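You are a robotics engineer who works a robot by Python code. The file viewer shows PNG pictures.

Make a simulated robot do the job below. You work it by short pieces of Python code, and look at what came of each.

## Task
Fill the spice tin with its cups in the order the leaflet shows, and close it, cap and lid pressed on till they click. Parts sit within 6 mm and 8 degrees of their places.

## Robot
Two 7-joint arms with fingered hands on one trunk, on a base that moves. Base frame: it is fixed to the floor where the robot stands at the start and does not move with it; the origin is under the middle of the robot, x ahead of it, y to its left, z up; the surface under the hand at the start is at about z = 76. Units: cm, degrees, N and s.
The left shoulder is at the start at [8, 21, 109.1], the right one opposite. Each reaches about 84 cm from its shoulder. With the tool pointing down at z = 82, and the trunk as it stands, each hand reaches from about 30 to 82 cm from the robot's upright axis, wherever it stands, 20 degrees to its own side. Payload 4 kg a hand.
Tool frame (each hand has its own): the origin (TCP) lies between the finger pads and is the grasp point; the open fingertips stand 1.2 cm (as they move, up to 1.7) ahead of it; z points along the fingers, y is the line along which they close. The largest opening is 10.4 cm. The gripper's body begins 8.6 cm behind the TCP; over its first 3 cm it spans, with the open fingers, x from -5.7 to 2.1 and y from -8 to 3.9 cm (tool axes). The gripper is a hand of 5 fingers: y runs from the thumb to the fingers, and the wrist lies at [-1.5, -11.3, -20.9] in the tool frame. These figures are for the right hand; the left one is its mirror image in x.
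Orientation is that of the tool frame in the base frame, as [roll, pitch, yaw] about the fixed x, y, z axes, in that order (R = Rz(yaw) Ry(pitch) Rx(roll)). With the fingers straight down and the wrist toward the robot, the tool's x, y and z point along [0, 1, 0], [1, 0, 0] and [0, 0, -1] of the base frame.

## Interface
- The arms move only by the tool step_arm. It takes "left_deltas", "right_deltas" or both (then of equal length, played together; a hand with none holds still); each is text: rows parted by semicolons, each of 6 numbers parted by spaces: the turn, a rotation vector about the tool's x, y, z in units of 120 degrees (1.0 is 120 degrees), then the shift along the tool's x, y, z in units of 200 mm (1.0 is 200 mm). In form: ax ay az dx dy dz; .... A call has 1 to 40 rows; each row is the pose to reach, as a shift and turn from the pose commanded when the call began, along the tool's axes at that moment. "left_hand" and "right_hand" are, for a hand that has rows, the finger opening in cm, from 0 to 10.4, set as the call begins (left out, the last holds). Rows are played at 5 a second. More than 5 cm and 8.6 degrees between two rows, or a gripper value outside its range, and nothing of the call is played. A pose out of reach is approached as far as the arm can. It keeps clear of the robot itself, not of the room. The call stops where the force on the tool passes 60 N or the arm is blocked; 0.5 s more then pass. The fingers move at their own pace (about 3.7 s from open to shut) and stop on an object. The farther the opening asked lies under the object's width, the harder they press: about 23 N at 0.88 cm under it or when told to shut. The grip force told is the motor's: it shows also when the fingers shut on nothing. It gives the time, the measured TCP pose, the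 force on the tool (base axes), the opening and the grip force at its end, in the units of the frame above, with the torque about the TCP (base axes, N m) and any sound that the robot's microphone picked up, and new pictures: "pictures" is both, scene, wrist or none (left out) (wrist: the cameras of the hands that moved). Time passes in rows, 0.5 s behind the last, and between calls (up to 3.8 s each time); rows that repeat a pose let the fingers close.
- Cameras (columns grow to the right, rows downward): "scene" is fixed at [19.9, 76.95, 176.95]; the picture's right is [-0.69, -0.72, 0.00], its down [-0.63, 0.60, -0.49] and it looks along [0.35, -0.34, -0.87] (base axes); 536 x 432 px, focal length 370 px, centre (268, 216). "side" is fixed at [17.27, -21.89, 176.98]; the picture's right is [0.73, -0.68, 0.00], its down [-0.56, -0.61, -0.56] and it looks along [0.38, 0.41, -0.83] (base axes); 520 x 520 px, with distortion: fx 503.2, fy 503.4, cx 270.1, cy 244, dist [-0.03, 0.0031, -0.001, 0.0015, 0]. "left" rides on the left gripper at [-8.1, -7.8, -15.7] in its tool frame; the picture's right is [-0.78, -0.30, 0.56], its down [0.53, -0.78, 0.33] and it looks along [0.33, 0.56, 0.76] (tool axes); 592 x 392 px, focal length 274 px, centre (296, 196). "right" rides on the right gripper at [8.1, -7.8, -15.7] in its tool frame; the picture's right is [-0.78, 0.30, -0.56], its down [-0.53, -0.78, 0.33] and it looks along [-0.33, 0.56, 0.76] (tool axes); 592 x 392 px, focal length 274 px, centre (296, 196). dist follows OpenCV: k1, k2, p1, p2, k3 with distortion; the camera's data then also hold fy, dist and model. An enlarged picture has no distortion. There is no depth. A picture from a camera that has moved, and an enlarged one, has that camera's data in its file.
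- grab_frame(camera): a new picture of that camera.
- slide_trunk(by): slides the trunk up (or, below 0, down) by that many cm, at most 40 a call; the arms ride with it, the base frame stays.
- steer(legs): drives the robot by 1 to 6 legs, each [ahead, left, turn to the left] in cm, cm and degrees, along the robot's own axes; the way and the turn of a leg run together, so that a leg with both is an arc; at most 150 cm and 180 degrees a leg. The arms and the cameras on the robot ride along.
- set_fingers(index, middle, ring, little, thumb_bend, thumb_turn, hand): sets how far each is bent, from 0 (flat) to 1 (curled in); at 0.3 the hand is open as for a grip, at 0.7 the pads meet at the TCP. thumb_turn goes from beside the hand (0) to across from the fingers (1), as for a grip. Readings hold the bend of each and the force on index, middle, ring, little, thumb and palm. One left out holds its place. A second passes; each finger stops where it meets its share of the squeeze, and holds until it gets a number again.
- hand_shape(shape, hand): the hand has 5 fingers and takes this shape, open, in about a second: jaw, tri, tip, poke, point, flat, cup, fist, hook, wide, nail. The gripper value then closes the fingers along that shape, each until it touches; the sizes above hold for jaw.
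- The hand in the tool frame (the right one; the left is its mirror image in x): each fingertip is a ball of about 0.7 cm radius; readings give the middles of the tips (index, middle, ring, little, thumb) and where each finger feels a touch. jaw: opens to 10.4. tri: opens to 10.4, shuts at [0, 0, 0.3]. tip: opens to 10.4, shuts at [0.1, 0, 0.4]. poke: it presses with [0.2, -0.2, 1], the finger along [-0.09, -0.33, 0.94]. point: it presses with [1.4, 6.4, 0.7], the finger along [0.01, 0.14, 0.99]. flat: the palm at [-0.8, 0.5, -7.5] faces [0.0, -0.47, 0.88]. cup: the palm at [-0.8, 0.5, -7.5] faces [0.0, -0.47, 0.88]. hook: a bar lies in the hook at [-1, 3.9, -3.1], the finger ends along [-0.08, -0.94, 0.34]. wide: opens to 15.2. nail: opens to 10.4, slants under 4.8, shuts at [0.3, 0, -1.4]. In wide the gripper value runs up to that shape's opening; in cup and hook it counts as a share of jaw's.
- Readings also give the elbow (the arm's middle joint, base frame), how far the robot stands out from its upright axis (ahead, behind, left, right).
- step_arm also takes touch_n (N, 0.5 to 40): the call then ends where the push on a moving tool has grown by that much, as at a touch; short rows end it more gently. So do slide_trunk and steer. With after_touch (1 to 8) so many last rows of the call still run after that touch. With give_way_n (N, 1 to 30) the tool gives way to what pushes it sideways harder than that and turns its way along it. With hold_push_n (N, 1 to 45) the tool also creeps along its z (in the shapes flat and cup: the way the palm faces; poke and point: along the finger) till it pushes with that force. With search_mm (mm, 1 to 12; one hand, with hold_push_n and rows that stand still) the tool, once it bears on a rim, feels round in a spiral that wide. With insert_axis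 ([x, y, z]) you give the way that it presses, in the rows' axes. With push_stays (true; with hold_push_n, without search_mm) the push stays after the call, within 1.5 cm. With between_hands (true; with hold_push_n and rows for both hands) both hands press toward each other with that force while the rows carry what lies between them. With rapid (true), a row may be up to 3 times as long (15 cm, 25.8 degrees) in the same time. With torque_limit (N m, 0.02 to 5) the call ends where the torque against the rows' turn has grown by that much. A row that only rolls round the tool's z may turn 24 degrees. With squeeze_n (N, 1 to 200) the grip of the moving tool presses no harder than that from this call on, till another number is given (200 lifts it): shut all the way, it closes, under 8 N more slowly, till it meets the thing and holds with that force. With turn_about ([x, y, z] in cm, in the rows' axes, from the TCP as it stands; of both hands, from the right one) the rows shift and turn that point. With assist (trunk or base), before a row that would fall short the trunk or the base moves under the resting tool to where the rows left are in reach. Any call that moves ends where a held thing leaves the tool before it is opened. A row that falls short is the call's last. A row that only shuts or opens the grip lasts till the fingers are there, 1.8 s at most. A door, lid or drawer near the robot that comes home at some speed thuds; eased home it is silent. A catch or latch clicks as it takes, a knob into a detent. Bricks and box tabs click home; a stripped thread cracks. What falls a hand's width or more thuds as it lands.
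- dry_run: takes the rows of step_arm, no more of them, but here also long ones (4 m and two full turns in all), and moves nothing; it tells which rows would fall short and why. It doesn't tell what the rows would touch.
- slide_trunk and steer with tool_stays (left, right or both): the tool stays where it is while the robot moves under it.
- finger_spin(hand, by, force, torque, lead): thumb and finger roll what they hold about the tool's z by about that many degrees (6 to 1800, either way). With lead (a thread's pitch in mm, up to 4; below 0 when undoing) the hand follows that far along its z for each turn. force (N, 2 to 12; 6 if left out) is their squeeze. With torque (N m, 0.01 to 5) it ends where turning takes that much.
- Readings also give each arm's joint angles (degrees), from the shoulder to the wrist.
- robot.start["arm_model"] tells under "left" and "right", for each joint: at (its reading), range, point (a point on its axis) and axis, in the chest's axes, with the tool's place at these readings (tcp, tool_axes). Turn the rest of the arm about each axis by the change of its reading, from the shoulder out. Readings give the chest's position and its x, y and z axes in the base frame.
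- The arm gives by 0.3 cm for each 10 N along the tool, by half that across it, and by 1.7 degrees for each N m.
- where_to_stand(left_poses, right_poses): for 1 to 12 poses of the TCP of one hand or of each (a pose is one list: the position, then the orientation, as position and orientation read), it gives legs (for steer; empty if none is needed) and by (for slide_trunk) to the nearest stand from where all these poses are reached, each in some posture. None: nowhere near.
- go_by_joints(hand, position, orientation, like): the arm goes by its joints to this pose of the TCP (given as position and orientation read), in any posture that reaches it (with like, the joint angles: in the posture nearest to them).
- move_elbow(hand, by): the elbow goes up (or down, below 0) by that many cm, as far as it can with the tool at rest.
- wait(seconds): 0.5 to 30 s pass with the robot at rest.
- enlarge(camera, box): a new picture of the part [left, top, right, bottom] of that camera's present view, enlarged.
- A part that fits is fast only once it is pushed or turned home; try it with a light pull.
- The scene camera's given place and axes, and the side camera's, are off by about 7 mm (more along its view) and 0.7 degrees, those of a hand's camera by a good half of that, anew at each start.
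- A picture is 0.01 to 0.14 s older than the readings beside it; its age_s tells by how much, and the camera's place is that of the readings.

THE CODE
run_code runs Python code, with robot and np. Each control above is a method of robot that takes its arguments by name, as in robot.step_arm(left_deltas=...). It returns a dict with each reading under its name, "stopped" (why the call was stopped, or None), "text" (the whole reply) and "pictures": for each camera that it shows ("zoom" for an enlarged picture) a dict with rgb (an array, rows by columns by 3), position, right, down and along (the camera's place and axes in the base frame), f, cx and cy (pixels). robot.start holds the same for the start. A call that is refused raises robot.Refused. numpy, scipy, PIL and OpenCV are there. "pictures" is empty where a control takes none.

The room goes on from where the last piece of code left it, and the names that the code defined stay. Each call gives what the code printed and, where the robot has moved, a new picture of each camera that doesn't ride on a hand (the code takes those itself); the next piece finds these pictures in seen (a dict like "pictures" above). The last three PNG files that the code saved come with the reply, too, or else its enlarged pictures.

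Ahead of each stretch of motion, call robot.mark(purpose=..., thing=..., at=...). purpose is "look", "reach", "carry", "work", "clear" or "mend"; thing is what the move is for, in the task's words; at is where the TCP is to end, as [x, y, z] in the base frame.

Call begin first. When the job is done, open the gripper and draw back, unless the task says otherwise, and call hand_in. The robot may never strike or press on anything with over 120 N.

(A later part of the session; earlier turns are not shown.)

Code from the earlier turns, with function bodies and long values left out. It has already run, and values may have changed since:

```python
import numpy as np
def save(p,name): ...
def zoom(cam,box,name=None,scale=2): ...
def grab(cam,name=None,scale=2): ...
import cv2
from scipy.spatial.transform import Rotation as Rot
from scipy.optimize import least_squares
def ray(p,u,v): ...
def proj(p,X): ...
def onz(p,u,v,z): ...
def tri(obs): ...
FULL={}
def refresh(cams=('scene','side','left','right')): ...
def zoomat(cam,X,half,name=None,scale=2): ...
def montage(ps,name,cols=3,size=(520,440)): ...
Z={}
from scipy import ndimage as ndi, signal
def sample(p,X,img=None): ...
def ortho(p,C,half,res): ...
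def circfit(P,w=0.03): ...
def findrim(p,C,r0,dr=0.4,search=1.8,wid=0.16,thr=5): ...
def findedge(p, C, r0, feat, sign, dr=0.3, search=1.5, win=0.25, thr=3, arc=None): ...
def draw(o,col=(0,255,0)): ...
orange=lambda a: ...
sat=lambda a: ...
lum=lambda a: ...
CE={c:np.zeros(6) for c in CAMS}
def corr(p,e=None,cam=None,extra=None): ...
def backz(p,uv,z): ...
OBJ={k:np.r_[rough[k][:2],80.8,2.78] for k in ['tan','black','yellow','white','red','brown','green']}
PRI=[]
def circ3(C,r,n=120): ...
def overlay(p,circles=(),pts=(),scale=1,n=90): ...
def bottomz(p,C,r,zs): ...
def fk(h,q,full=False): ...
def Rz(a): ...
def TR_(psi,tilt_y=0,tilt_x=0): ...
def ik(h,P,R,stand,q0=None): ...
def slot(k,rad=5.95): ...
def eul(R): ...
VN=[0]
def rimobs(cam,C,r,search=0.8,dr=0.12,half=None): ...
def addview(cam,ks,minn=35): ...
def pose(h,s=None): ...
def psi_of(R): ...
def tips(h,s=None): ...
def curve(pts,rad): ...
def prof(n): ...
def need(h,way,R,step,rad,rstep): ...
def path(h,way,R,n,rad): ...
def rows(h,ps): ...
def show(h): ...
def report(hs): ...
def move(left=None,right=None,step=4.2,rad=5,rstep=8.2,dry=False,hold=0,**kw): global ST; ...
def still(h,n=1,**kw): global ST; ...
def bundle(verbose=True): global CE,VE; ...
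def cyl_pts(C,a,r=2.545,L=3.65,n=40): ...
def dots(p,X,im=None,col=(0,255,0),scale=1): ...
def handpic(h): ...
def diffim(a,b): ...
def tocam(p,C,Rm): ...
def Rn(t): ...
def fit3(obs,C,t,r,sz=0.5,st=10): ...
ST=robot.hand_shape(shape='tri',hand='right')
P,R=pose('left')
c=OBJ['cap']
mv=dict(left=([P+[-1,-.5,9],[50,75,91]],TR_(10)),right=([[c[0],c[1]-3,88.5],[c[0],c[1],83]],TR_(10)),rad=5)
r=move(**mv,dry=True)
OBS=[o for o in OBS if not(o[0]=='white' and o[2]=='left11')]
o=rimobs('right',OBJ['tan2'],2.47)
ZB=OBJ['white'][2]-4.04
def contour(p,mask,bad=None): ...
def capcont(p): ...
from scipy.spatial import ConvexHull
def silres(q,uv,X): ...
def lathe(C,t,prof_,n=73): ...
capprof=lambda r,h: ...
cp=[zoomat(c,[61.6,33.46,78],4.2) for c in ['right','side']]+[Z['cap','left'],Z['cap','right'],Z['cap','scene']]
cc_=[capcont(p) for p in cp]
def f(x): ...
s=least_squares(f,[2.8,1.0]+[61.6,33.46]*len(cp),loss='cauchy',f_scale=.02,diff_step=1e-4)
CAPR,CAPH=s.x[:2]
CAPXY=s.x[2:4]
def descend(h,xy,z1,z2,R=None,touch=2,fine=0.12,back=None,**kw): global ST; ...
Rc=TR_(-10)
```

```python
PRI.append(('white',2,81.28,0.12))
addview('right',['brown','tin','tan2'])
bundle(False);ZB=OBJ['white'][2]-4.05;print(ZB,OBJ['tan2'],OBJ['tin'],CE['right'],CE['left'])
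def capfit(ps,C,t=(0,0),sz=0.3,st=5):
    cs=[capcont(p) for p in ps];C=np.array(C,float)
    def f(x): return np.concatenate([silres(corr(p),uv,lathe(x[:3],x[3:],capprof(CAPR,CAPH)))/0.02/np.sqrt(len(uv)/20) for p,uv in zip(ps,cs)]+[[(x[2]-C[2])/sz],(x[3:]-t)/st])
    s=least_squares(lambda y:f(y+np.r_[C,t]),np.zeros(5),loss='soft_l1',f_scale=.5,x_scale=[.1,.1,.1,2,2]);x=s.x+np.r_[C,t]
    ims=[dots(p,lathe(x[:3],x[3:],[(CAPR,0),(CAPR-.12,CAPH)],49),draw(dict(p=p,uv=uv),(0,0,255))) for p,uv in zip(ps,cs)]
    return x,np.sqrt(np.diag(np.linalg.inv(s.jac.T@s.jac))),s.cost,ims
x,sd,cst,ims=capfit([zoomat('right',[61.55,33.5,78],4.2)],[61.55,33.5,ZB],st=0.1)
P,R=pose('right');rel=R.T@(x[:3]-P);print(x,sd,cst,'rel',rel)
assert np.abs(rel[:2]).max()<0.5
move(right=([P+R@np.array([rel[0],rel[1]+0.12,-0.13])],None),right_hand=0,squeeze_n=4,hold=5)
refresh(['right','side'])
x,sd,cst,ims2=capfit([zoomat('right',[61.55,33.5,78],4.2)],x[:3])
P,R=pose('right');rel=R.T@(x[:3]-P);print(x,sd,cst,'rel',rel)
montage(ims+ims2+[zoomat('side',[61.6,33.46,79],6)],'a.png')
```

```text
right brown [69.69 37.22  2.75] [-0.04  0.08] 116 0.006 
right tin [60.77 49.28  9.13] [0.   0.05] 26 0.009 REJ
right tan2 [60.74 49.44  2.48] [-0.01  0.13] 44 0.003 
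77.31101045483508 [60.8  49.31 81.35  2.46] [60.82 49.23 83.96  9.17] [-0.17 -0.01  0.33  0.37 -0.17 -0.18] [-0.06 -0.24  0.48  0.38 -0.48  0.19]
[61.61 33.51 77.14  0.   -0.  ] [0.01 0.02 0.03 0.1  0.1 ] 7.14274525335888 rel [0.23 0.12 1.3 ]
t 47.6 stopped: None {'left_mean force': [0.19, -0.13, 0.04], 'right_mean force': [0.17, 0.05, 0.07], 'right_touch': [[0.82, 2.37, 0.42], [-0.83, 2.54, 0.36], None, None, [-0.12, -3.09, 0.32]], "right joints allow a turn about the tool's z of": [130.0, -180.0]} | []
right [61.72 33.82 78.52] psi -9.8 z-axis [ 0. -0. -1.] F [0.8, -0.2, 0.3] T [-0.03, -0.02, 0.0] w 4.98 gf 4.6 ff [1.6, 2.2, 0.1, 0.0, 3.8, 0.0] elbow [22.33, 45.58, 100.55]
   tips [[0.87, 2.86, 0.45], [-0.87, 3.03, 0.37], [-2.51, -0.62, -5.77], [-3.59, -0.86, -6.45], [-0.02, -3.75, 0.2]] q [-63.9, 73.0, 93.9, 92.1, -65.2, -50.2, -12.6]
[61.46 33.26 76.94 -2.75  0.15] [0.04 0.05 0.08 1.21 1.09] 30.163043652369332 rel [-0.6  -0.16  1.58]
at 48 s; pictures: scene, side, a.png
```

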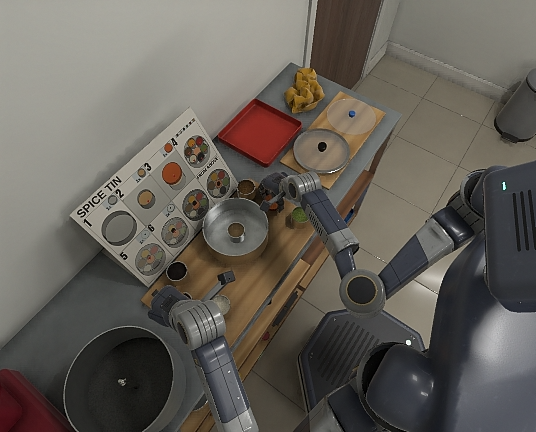

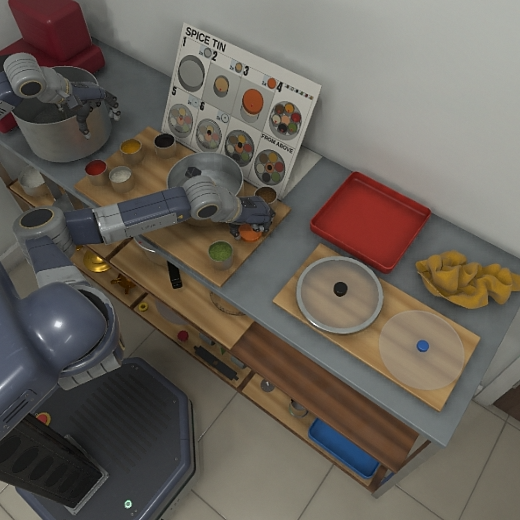

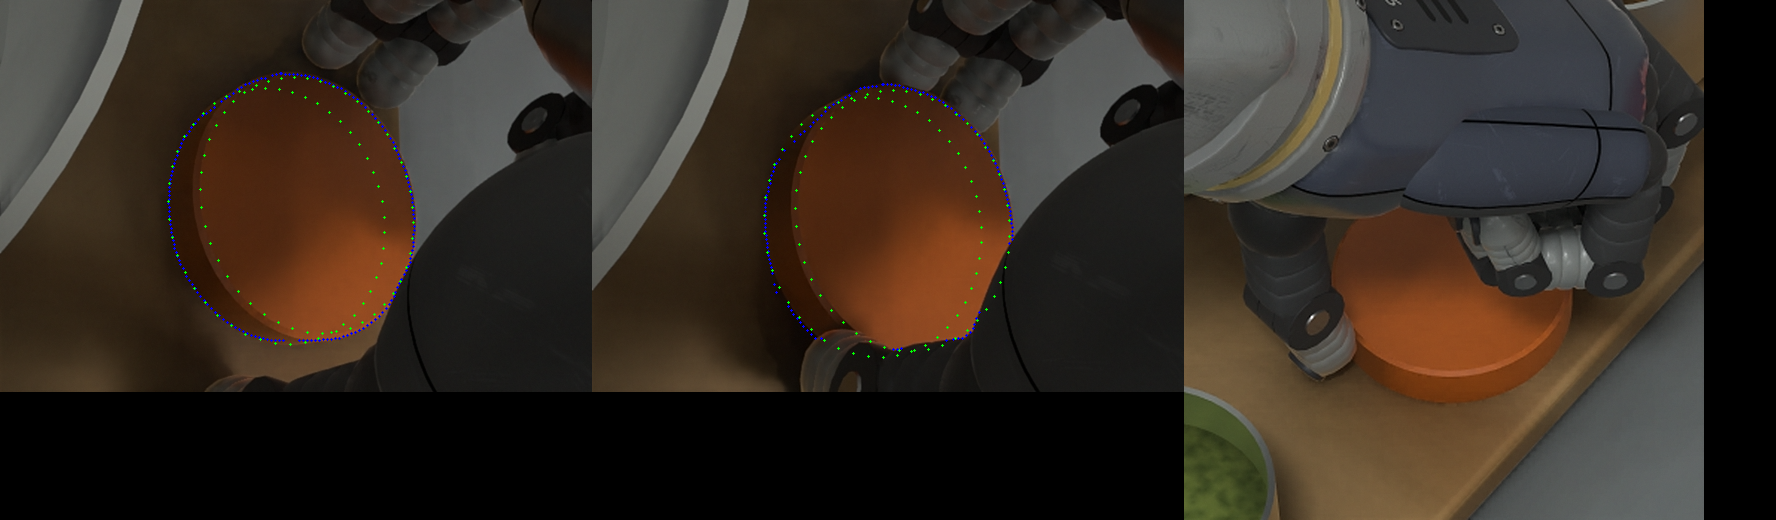

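```python
HB={'left':[230,200,420,326],'right':[172,200,362,326]}
H0=handpic('right');t2=OBJ['tan2']
robot.mark(purpose='carry',thing='cap',at=[t2[0],t2[1],81.8])
P,R=pose('right')
move(right=([P+[0,0,2.0]],None),step=0.8)
H1=handpic('right')
montage([H0,H1,diffim(H0,H1)],'a.png')
```

```text
t 48.9 stopped: None {'right_touch': [[0.8, 2.33, 0.44], [-0.84, 2.4, 0.38], None, None, [-0.12, -3.02, 0.27]], "right joints allow a turn about the tool's z of": [130.0, -180.0]} | []
right [61.8  33.5  80.56] psi -9.7 z-axis [ 0. -0. -1.] F [0.0, 0.3, 0.8] T [0.01, 0.05, 0.01] w 4.96 gf 3.7 ff [1.5, 2.1, 0.0, 0.0, 3.9, 0.1] elbow [22.57, 45.78, 101.18]
   tips [[0.87, 2.86, 0.45], [-0.87, 3.03, 0.37], [-2.49, -0.57, -6.15], [-3.62, -0.59, -6.9], [-0.02, -3.75, 0.2]] q [-63.9, 74.9, 91.8, 93.5, -66.9, -52.6, -13.0]
at 49 s; pictures: scene, side, a.png
```

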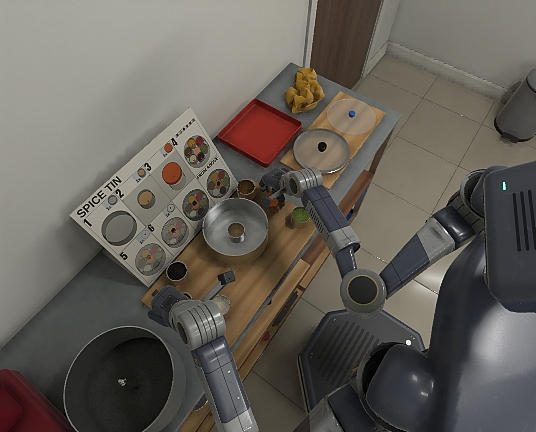

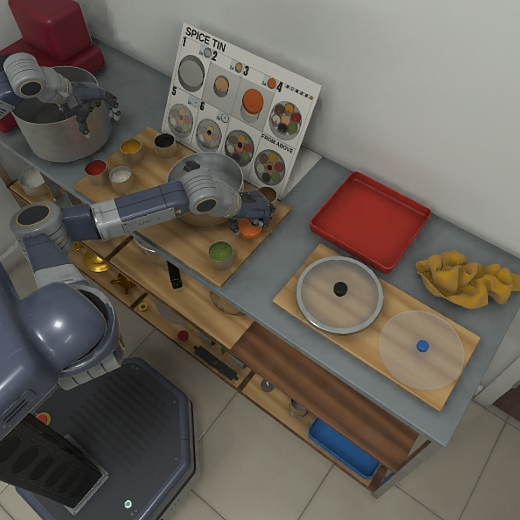

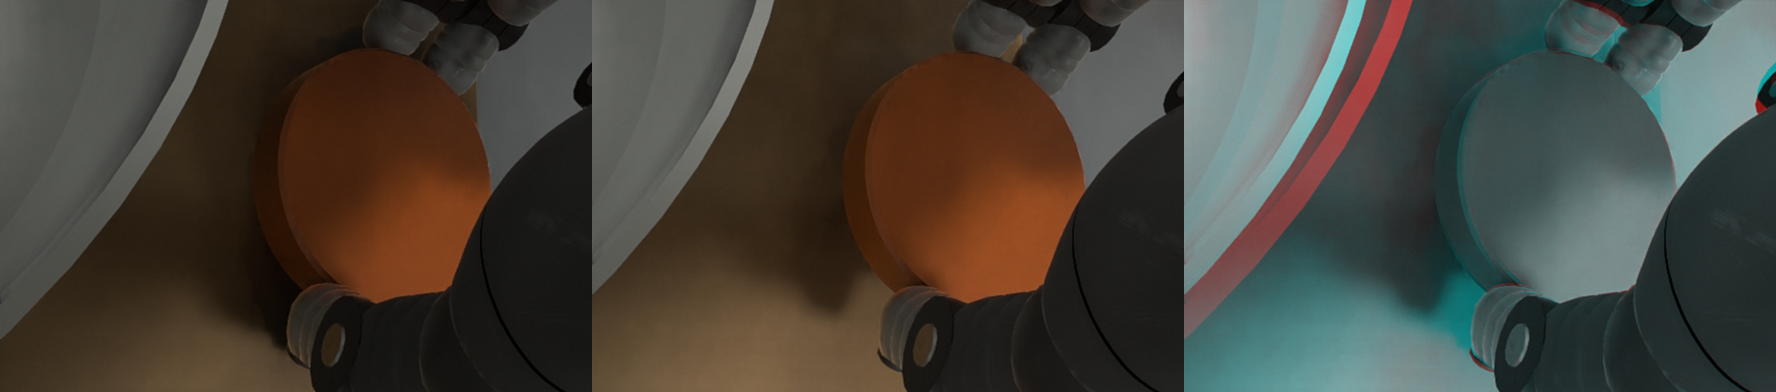

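```python
P,R=pose('right');E=np.r_[t2[:2],84.25]+Rc@np.array([.2,.35,0])
move(right=([[P[0],P[1],88],[E[0],E[1],88],E],Rc),step=3,rad=3.5)
refresh()
H2=handpic('right')
o=rimobs('right',t2,2.47);print(o['q'],o['n'],o['rms'])
qs=zoomat('scene',E-[0,0,1.5],5);qd=zoomat('side',E-[0,0,1.5],5)
montage([H2,draw(o),diffim(H1,H2),qs,qd],'a.png')
```

```text
t 51.5 stopped: None {'right_touch': [[0.79, 2.37, 0.36], [-0.74, 2.42, 0.44], None, None, [-0.02, -3.02, 0.22]], "right joints allow a turn about the tool's z of": [70.0, -140.0]} | []
right [61.26 49.63 84.22] psi -10.1 z-axis [ 0. -0. -1.] F [0.5, -0.1, -0.2] T [0.02, -0.04, 0.02] w 5.07 gf 3.9 ff [2.1, 2.1, 0.0, 0.1, 4.2, 0.0] elbow [19.96, 46.64, 102.34]
   tips [[0.8, 2.89, 0.38], [-0.87, 3.03, 0.37], [-2.49, -0.57, -6.15], [-3.62, -0.59, -6.9], [0.03, -3.77, 0.29]] q [-69.5, 77.4, 80.5, 70.7, -89.1, -59.9, 23.9]
[59.08 49.55  0.96] 9 0.02153466701198797
at 51 s; pictures: scene, side, a.png
```

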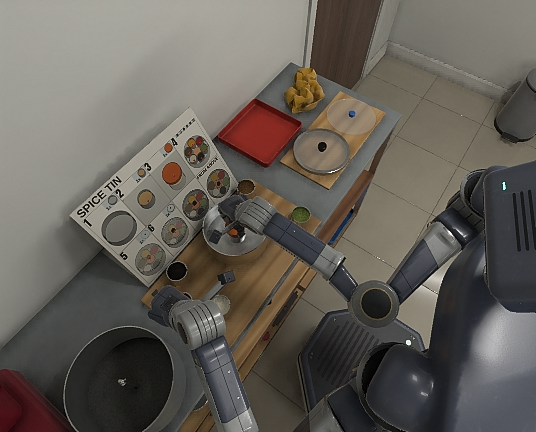

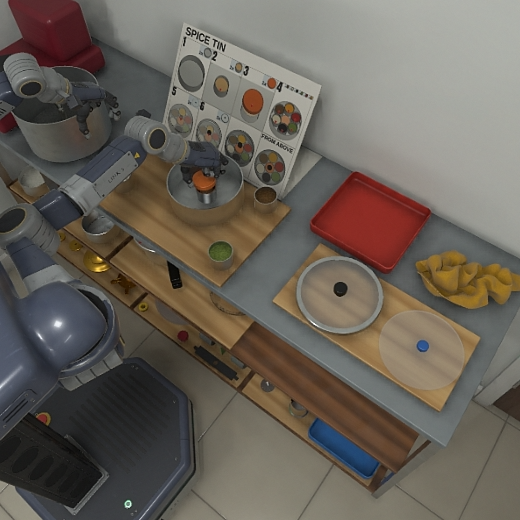

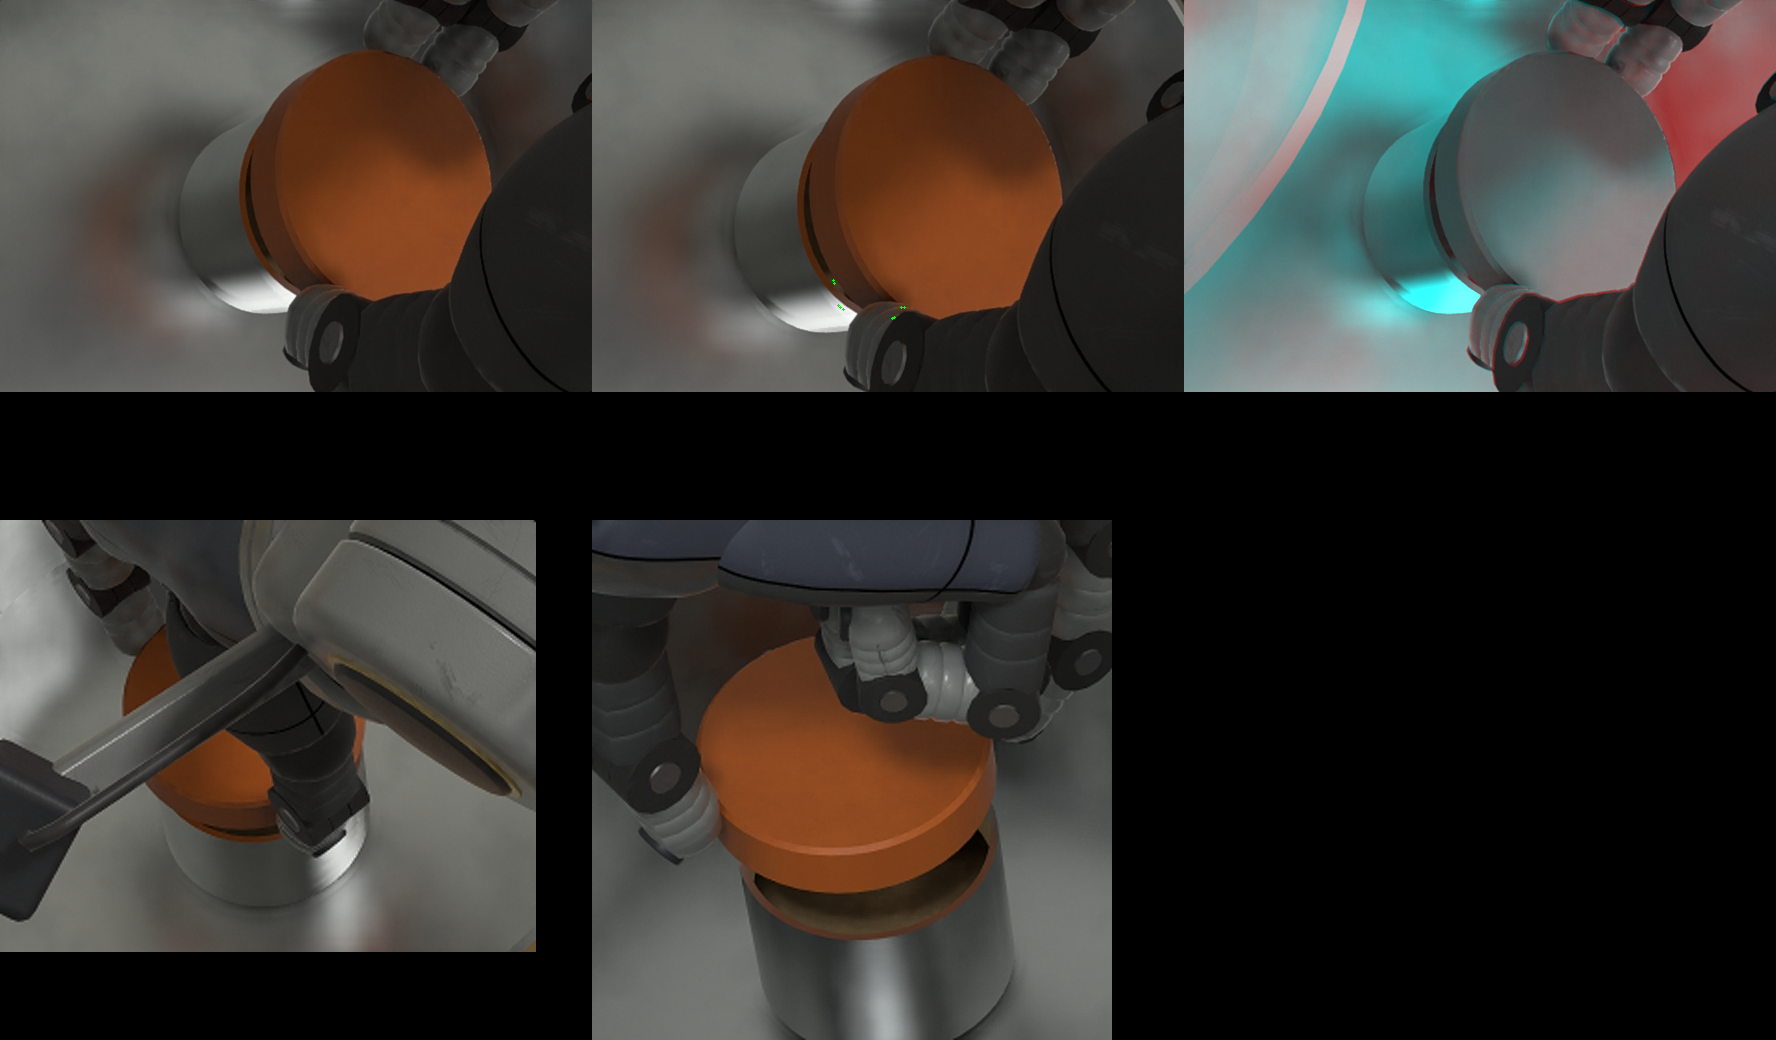

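```python
def edgepts(q,C,t,r,z,side,win,test=None,thr=4,span=72):
    Rm=Rn(t);C=np.array(C,float)+Rm[:,2]*z;cl=Rm.T@(q['position']-C);a0=np.degrees(np.arctan2(cl[1],cl[0]))
    an=np.radians({'near':a0+np.arange(-span,span+1,3.),'far':a0+180+np.arange(-span,span+1,3.),'all':np.arange(0,360,3.)}[side])
    s=np.arange(-win-.1,win+.1,0.01);X=(np.stack([np.cos(an)[:,None]*(r+s),np.sin(an)[:,None]*(r+s),np.zeros((len(an),len(s)))],-1))@Rm.T+C
    pr=sample(q,X,ndi.gaussian_filter(q['rgb'].astype(np.float32),(.6,.6,0)));out=[]
    for i in range(len(an)):
        if np.isnan(pr[i]).any(): continue
        d=np.linalg.norm(ndi.gaussian_filter1d(pr[i],2,axis=0,order=1),axis=1);a=10+d[10:-10].argmax()
        if a in(10,len(s)-11) or np.linalg.norm(pr[i,a+6]-pr[i,a-6])<thr: continue
        if test is not None and not test(pr[i,a-8],pr[i,a+8]): continue
        out.append(X[i,a])
    return proj(q,np.array(out)) if out else np.zeros((0,2))
def track(qs,C,t,circles,wins=(.3,.15,.08),sz=0.5,st=8):
    x=np.r_[C,t].astype(float);x0=x.copy()
    for w in wins:
        ob=[(q,r,z,edgepts(q,x[:3],x[3:],r,z,side,w,test)) for q in qs for r,z,side,test in circles];ob=[o for o in ob if len(o[3])>3]
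        def f(y):
            y=y+x0;Rm=Rn(y[3:]);e=[]
            for q,r,z,uv in ob:
                P=backz(tocam(q,y[:3],Rm),uv,z);e.append((np.hypot(P[:,0],P[:,1])-r)/0.03)
            return np.concatenate(e)
        for it in range(4):
            wt=1/np.sqrt(1+(f(x-x0)*0.03/(w/3))**2)
            s=least_squares(lambda y:np.r_[f(y)*wt,y[2]/sz,y[3:]/st],x-x0);x=x0+s.x
    ims=[]
    for q in qs:
        im=np.clip(q['rgb']*1.4,0,255).astype(np.uint8)
        for r,z,side,test in circles:
            for u,v in proj(q,lathe(x[:3],x[3:],[(r,z)],61)): cv2.circle(im,(int(u),int(v)),1,(0,255,0),-1)
        for o in ob:
            if o[0] is q:
                for u,v in o[3]: im[min(im.shape[0]-1,int(v)),min(im.shape[1]-1,int(u))]=(0,0,255)
        ims.append(im)
    return x,float(np.median(np.abs(f(x-x0)))*0.03),ims
def viewoff(cam,ks=('tin',)):
    # shift of a hand camera's given place that brings known rims onto their fitted places
    FULL[cam]=grab(cam);ob=[]
    for k in ks:
        try:
            o=rimobs(cam,OBJ[k],OBJ[k][3],search=.5)
            if o['n']>=20 and abs(o['q'][2]/OBJ[k][3]-1)<.035: ob.append((k,o))
        except Exception: pass
    def f(d):
        e=[d/0.15]
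        for k,o in ob:
            P=backz(corr(o['raw'],extra=np.r_[d,0,0,0]),o['uv'],OBJ[k][2]);e.append((np.hypot(*(P[:,:2]-OBJ[k][:2]).T)-OBJ[k][3])/0.02/np.sqrt(len(P)/10))
        return np.concatenate(e)
    d=least_squares(f,np.zeros(3)).x;print('viewoff',cam,d,[(k,o['n']) for k,o in ob]);return np.r_[d,0,0,0]
addview('side',['tin'])
vo=viewoff('right')
isor=lambda a,b:orange(a)>20
CAPC=[(CAPR,0,'near',isor),(CAPR-.06,CAPH-.03,'far',isor)]
P,R=pose('right');C0=P+vo[:3]+R@[-.15,-.35,1.3]
qs3=[corr(H2,extra=vo),corr(qd),corr(qs)]
x,e,ims=track(qs3,C0,[0,0],CAPC);print('cap',x,e,'rel',R.T@(x[:3]-P-vo[:3]))
xc,e,ims2=track(qs3,t2[:3],[0,0],[(2.54,0,'near',None),(2.54,-3.65,'near',None)],wins=(.1,.06),st=.01);print('cup',xc,e)
montage(ims+ims2,'a.png')
```

```text
side tin [60.82 49.21  9.17] [-0.   -0.02] 67 0.011 
viewoff right [-0.04  0.09  0.09] [('tin', 54)]
cap [60.8  49.57 82.93 -1.43 -1.25] 0.012764516539212512 rel [-0.22 -0.38  1.38]
cup [60.79 49.31 81.37 -0.    0.  ] 0.008573973787130429
at 51 s; pictures: a.png
```

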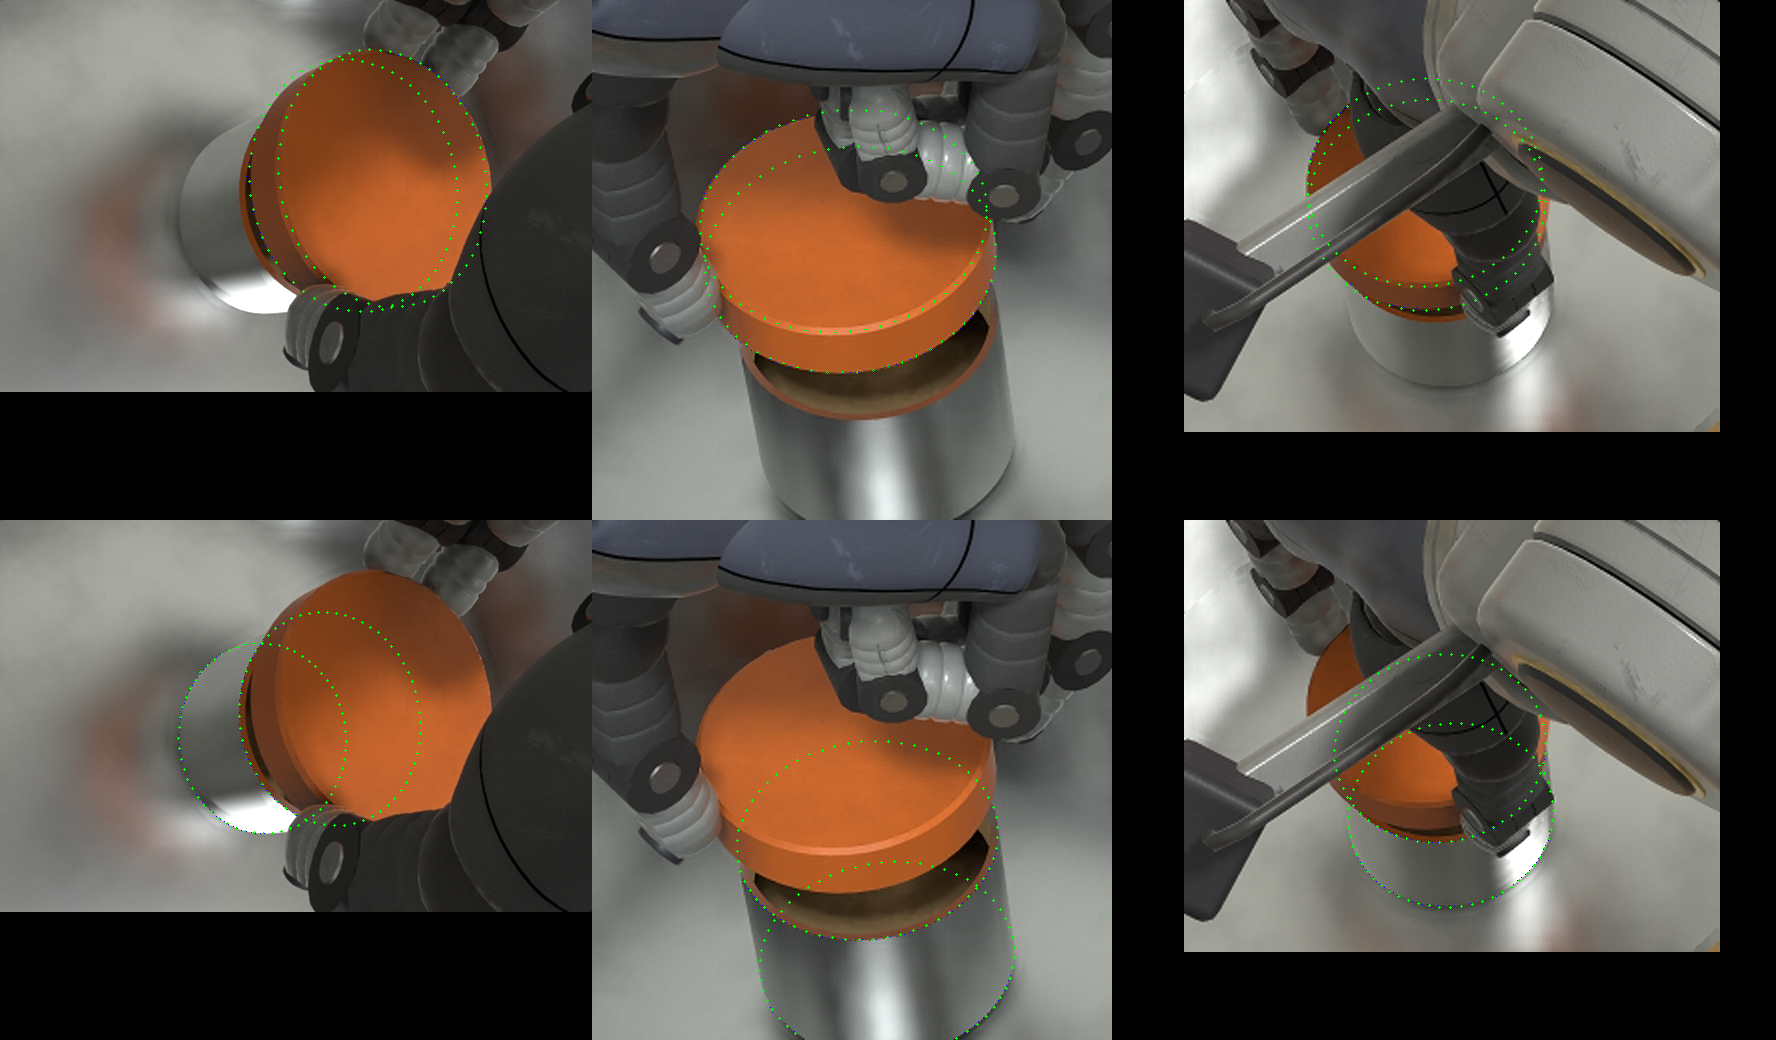

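```python
def objmove(h,x,target,vo=np.zeros(6),level=1.0,**kw):
    P,R=pose(h);Q=Rn(np.array(x[3:])*level).T;rel=P+vo[:3]-x[:3]
    return move(**{h:([np.array(target)+Q@rel-vo[:3]],Q@R)},**kw)
objmove('right',x,[xc[0],xc[1],81.62],vo,step=0.6)
def capnow(C):
    vo=viewoff('right');qs3=[corr(handpic('right'),extra=vo),corr(zoomat('side',C,5)),corr(zoomat('scene',C,5))]
    x,e,ims=track(qs3,C,[0,0],CAPC);P,R=pose('right');print('cap',x,round(e,3),'rel',R.T@(x[:3]-P-vo[:3]));montage(ims,'a.png');return x,vo
x,vo=capnow([xc[0],xc[1],81.62])
```

```text
t 52.5 stopped: None {'right_touch': [[0.72, 2.29, 0.32], [-0.87, 2.4, 0.43], None, None, [-0.1, -3.11, 0.31]], "right joints allow a turn about the tool's z of": [60.0, -140.0]} | []
right [61.13 49.28 82.61] psi -10.1 z-axis [-0.03 -0.02 -1.  ] F [-0.2, -0.6, 0.0] T [-0.03, -0.03, -0.02] w 5.06 gf 4.1 ff [1.8, 2.0, 0.0, 0.0, 3.6, 0.1] elbow [20.13, 46.63, 101.65]
   tips [[0.8, 2.89, 0.38], [-0.87, 3.03, 0.37], [-2.49, -0.57, -6.15], [-3.62, -0.59, -6.9], [0.03, -3.73, 0.31]] q [-68.5, 76.3, 81.0, 69.3, -89.0, -60.4, 24.1]
viewoff right [0.01 0.   0.01] [('tin', 52)]
cap [60.66 49.2  81.56 -0.36 -1.41] 0.014 rel [-0.14 -0.43  1.08]
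at 53 s; pictures: scene, side, a.png
```

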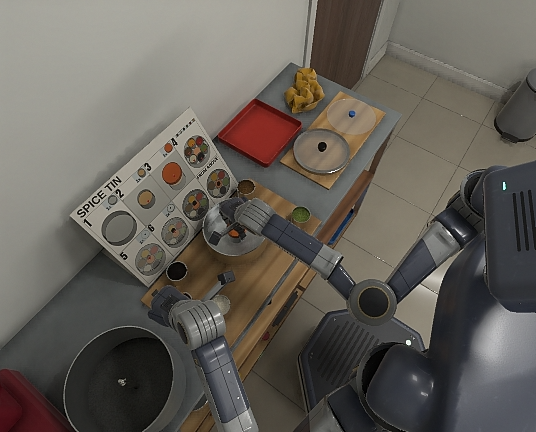

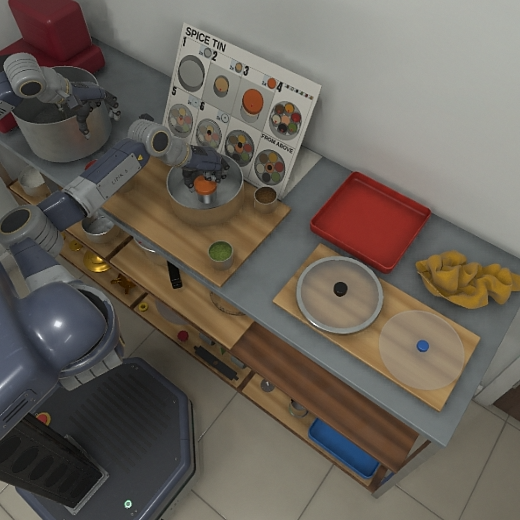

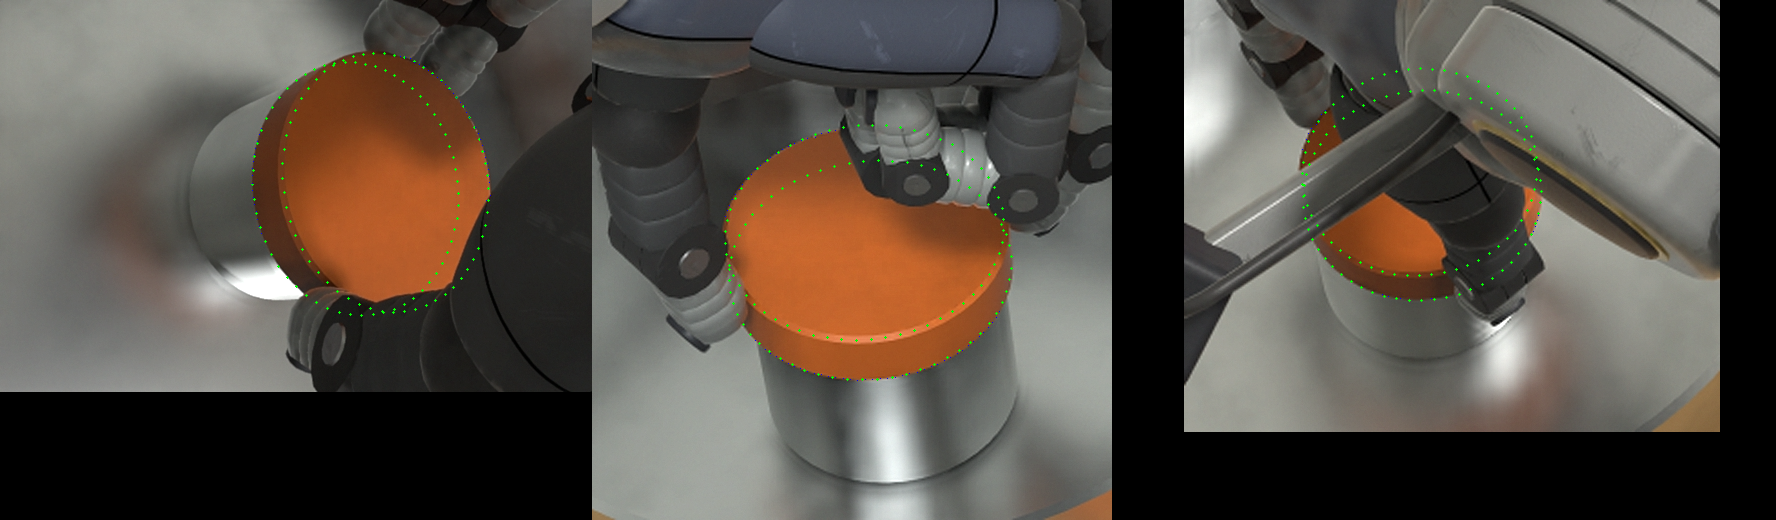

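```python
P,R=pose('right');xy=P[:2]+(xc[:2]-x[:2])*0.9
descend('right',xy,P[2]-0.03,P[2]-1.2,touch=2.0,fine=0.1)
x,vo=capnow([xc[0],xc[1],81.56+ST['right_position'][2]-P[2]])
```

```text
t 55.7 stopped: stopped in row 13 (right hand): the force on the tool changed by as much as was asked; the commanded pose now lies on the row's line, as far along as the tool got {'right_touch': [[0.69, 2.29, 0.39], [-0.83, 2.35, 0.44], None, None, [-0.07, -3.11, 0.29]], "right joints allow a turn about the tool's z of": [60.0, -140.0], 'stopped in row 13 (right hand)': "the force on the tool changed by as much as was asked; the commanded pose now lies on the row's line, as far along as the tool got"} | []
right [61.15 49.58 81.82] psi -10.1 z-axis [-0.02 -0.02 -1.  ] F [1.1, 0.2, 0.4] T [0.0, -0.03, 0.0] w 5.07 gf 4.4 ff [2.2, 2.2, 0.0, 0.0, 4.0, 0.1] elbow [20.42, 46.2, 101.18]
   tips [[0.8, 2.89, 0.38], [-0.87, 3.03, 0.37], [-2.49, -0.57, -6.15], [-3.62, -0.59, -6.9], [0.03, -3.73, 0.31]] q [-68.3, 75.2, 81.1, 68.4, -88.5, -59.8, 25.1]
viewoff right [-0.01  0.08  0.01] [('tin', 51)]
cap [60.72 49.32 80.63 -0.18 -1.37] 0.015 rel [-0.38 -0.32  1.21]
at 56 s; pictures: scene, side, a.png
```

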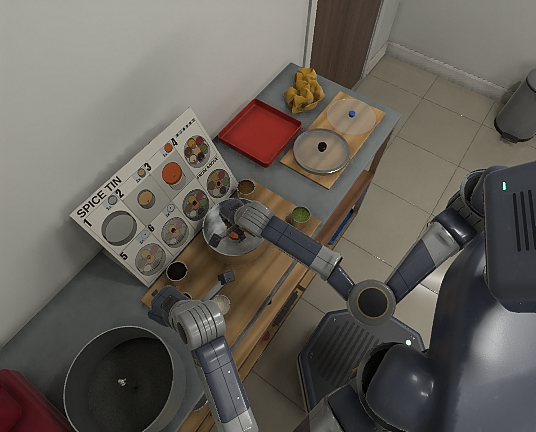

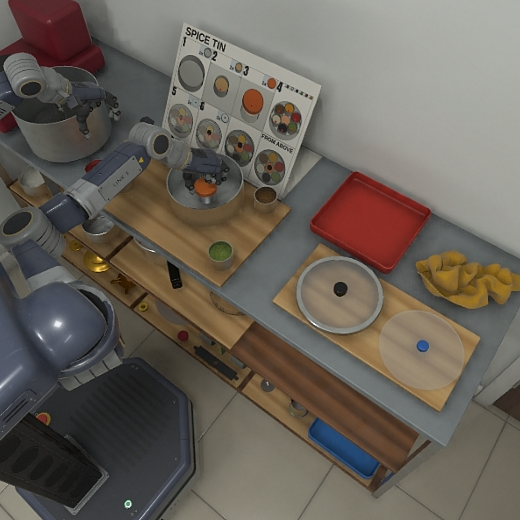

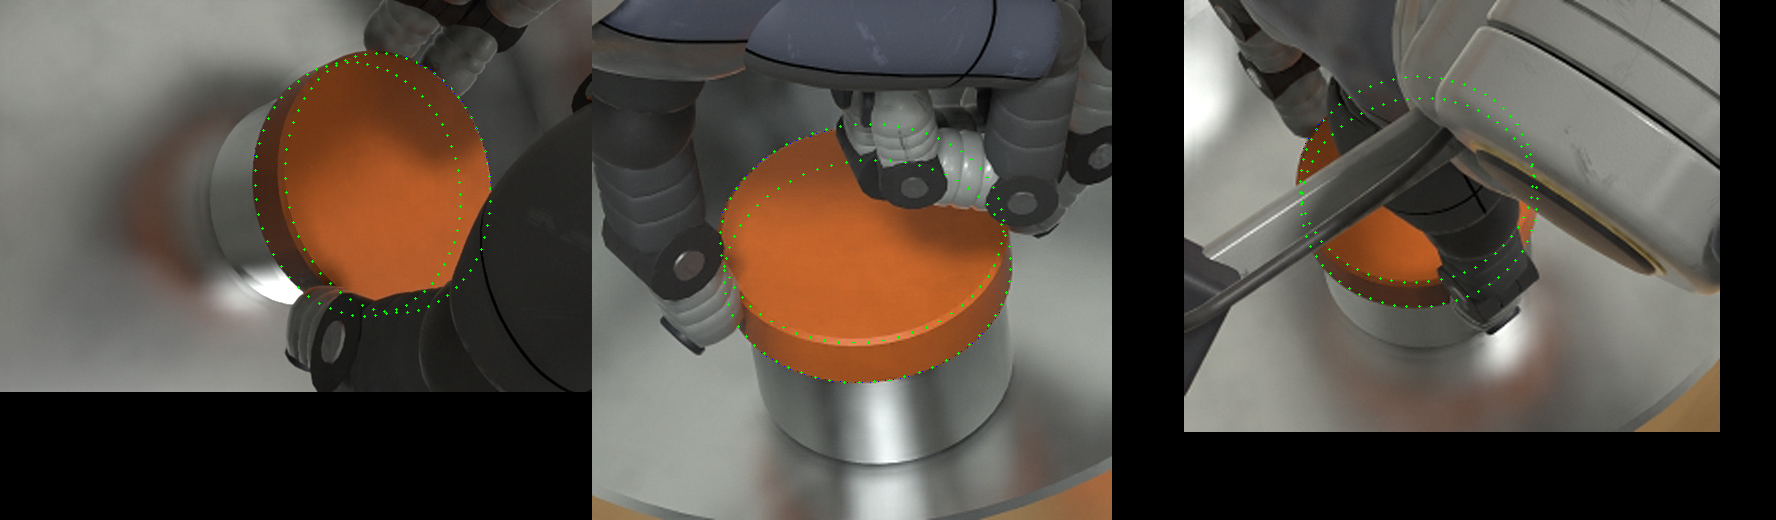

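```python
P,R=pose('right')
robot.mark(purpose='work',thing='cap',at=[P[0],P[1],81.4])
ps=[(P,R)]*3+[(P+[0,0,-0.1*i],R) for i in range(1,9)]
ST=robot.step_arm(right_deltas=rows('right',ps),right_hand=0,squeeze_n=14,touch_n=16);report(['right'])
x,vo=capnow([xc[0],xc[1],80.5])
```

```text
t 58.2 stopped: None {'right_touch': [[0.71, 2.34, 0.41], [-0.77, 2.32, 0.37], None, None, [-0.01, -3.15, 0.4]], "right joints allow a turn about the tool's z of": [60.0, -140.0], 'heard': 'snap'} | []
right [61.28 49.55 81.55] psi -10.2 z-axis [-0.02 -0.02 -1.  ] F [-0.7, 0.1, 11.8] T [-0.02, 0.06, -0.01] w 4.76 gf 14.3 ff [6.5, 8.0, 0.0, 0.0, 15.5, 0.0] elbow [20.53, 46.25, 100.97]
   tips [[0.93, 2.71, 0.43], [-0.87, 2.79, 0.34], [-2.61, -0.43, -6.5], [-3.66, -0.46, -6.96], [0.06, -3.74, 0.28]] q [-68.0, 74.6, 81.0, 68.0, -88.1, -59.3, 25.5]
viewoff right [ 0.06  0.11 -0.07] [('tin', 50)]
cap [60.77 49.3  80.51 -0.24  0.57] 0.018 rel [-0.44 -0.49  0.99]
at 58 s; pictures: scene, side, a.png
```

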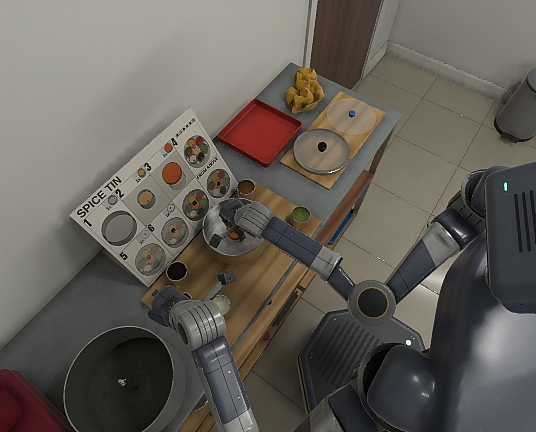

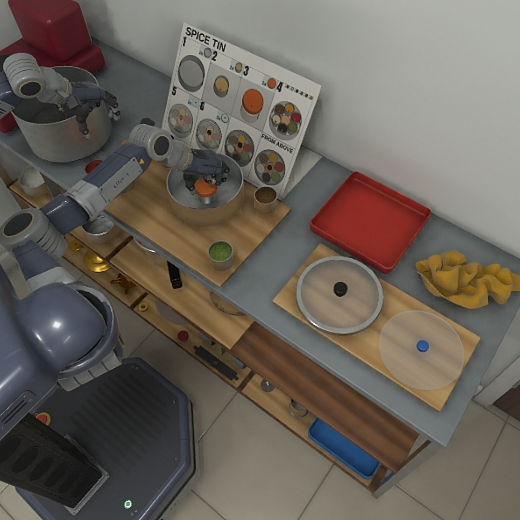

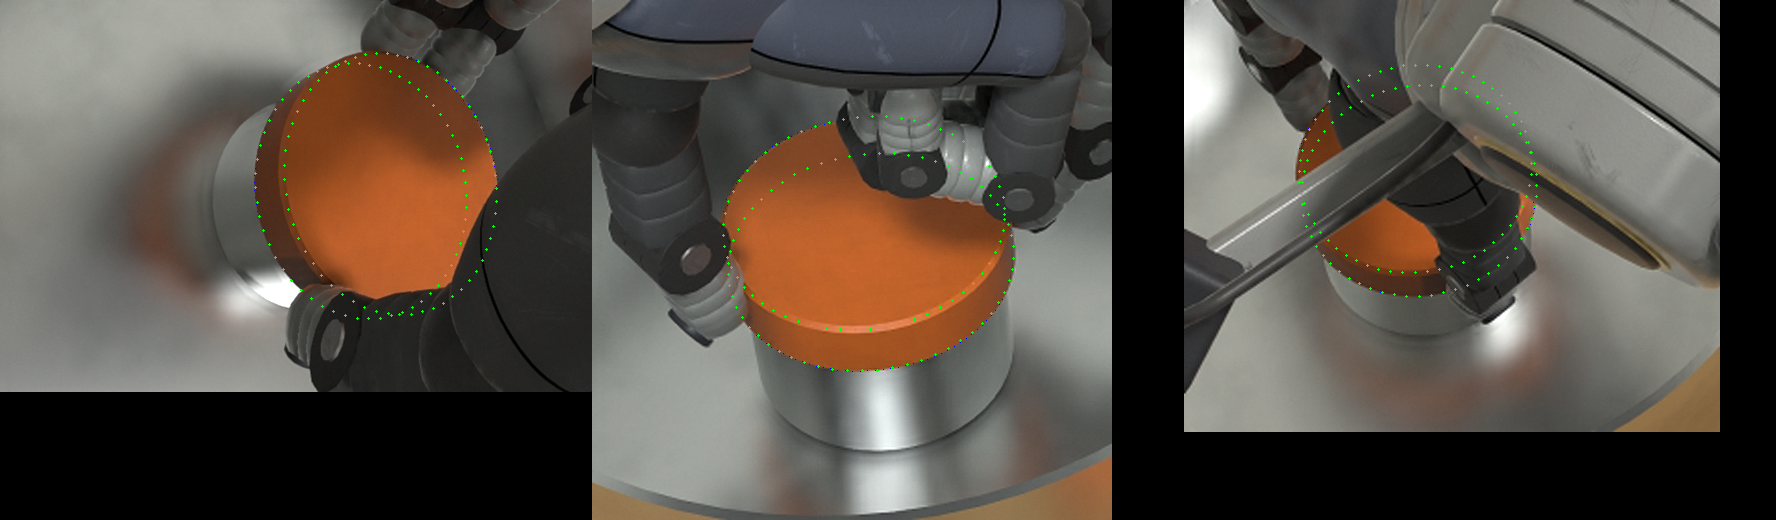

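```python
P,R=pose('right')
move(right=([P+[0,0,0.9]],None),step=0.3,right_hand=0,squeeze_n=6)
x,vo=capnow([xc[0],xc[1],80.8])
C=np.array([x[0],x[1],x[2]+.86])
qs3=[corr(handpic('right'),extra=vo),corr(zoomat('side',C-[0,0,1.5],5)),corr(zoomat('scene',C-[0,0,1.5],5))]
xc2,e,ims2=track(qs3,C,x[3:],[(2.54,-3.65,'near',None)],wins=(.3,.12,.06),st=.01);print('cup',xc2,e);montage(ims2,'b.png')
```

```text
t 59.6 stopped: None {'right_touch': [[0.77, 2.31, 0.46], [-0.7, 2.42, 0.45], None, None, [-0.09, -3.12, 0.35]], "right joints allow a turn about the tool's z of": [60.0, -140.0]} | []
right [61.15 49.52 81.8 ] psi -10.1 z-axis [-0.02 -0.02 -1.  ] F [0.2, -0.6, -0.1] T [-0.03, 0.0, 0.0] w 4.74 gf 6.4 ff [3.2, 3.9, 0.1, 0.0, 7.0, 0.0] elbow [20.21, 46.34, 101.1]
   tips [[0.91, 2.7, 0.42], [-0.87, 2.85, 0.36], [-2.42, -0.48, -6.65], [-3.68, -0.5, -7.01], [-0.02, -3.71, 0.29]] q [-68.2, 74.9, 80.7, 68.4, -88.1, -60.0, 25.0]
viewoff right [ 0.01 -0.02 -0.07] [('tin', 52)]
cap [60.66 49.31 80.56  0.75 -1.58] 0.013 rel [-0.25 -0.44  1.18]
cup [60.65 49.27 81.46  0.75 -1.58] 0.006860991791331372
at 60 s; pictures: scene, side, a.png, b.png
```

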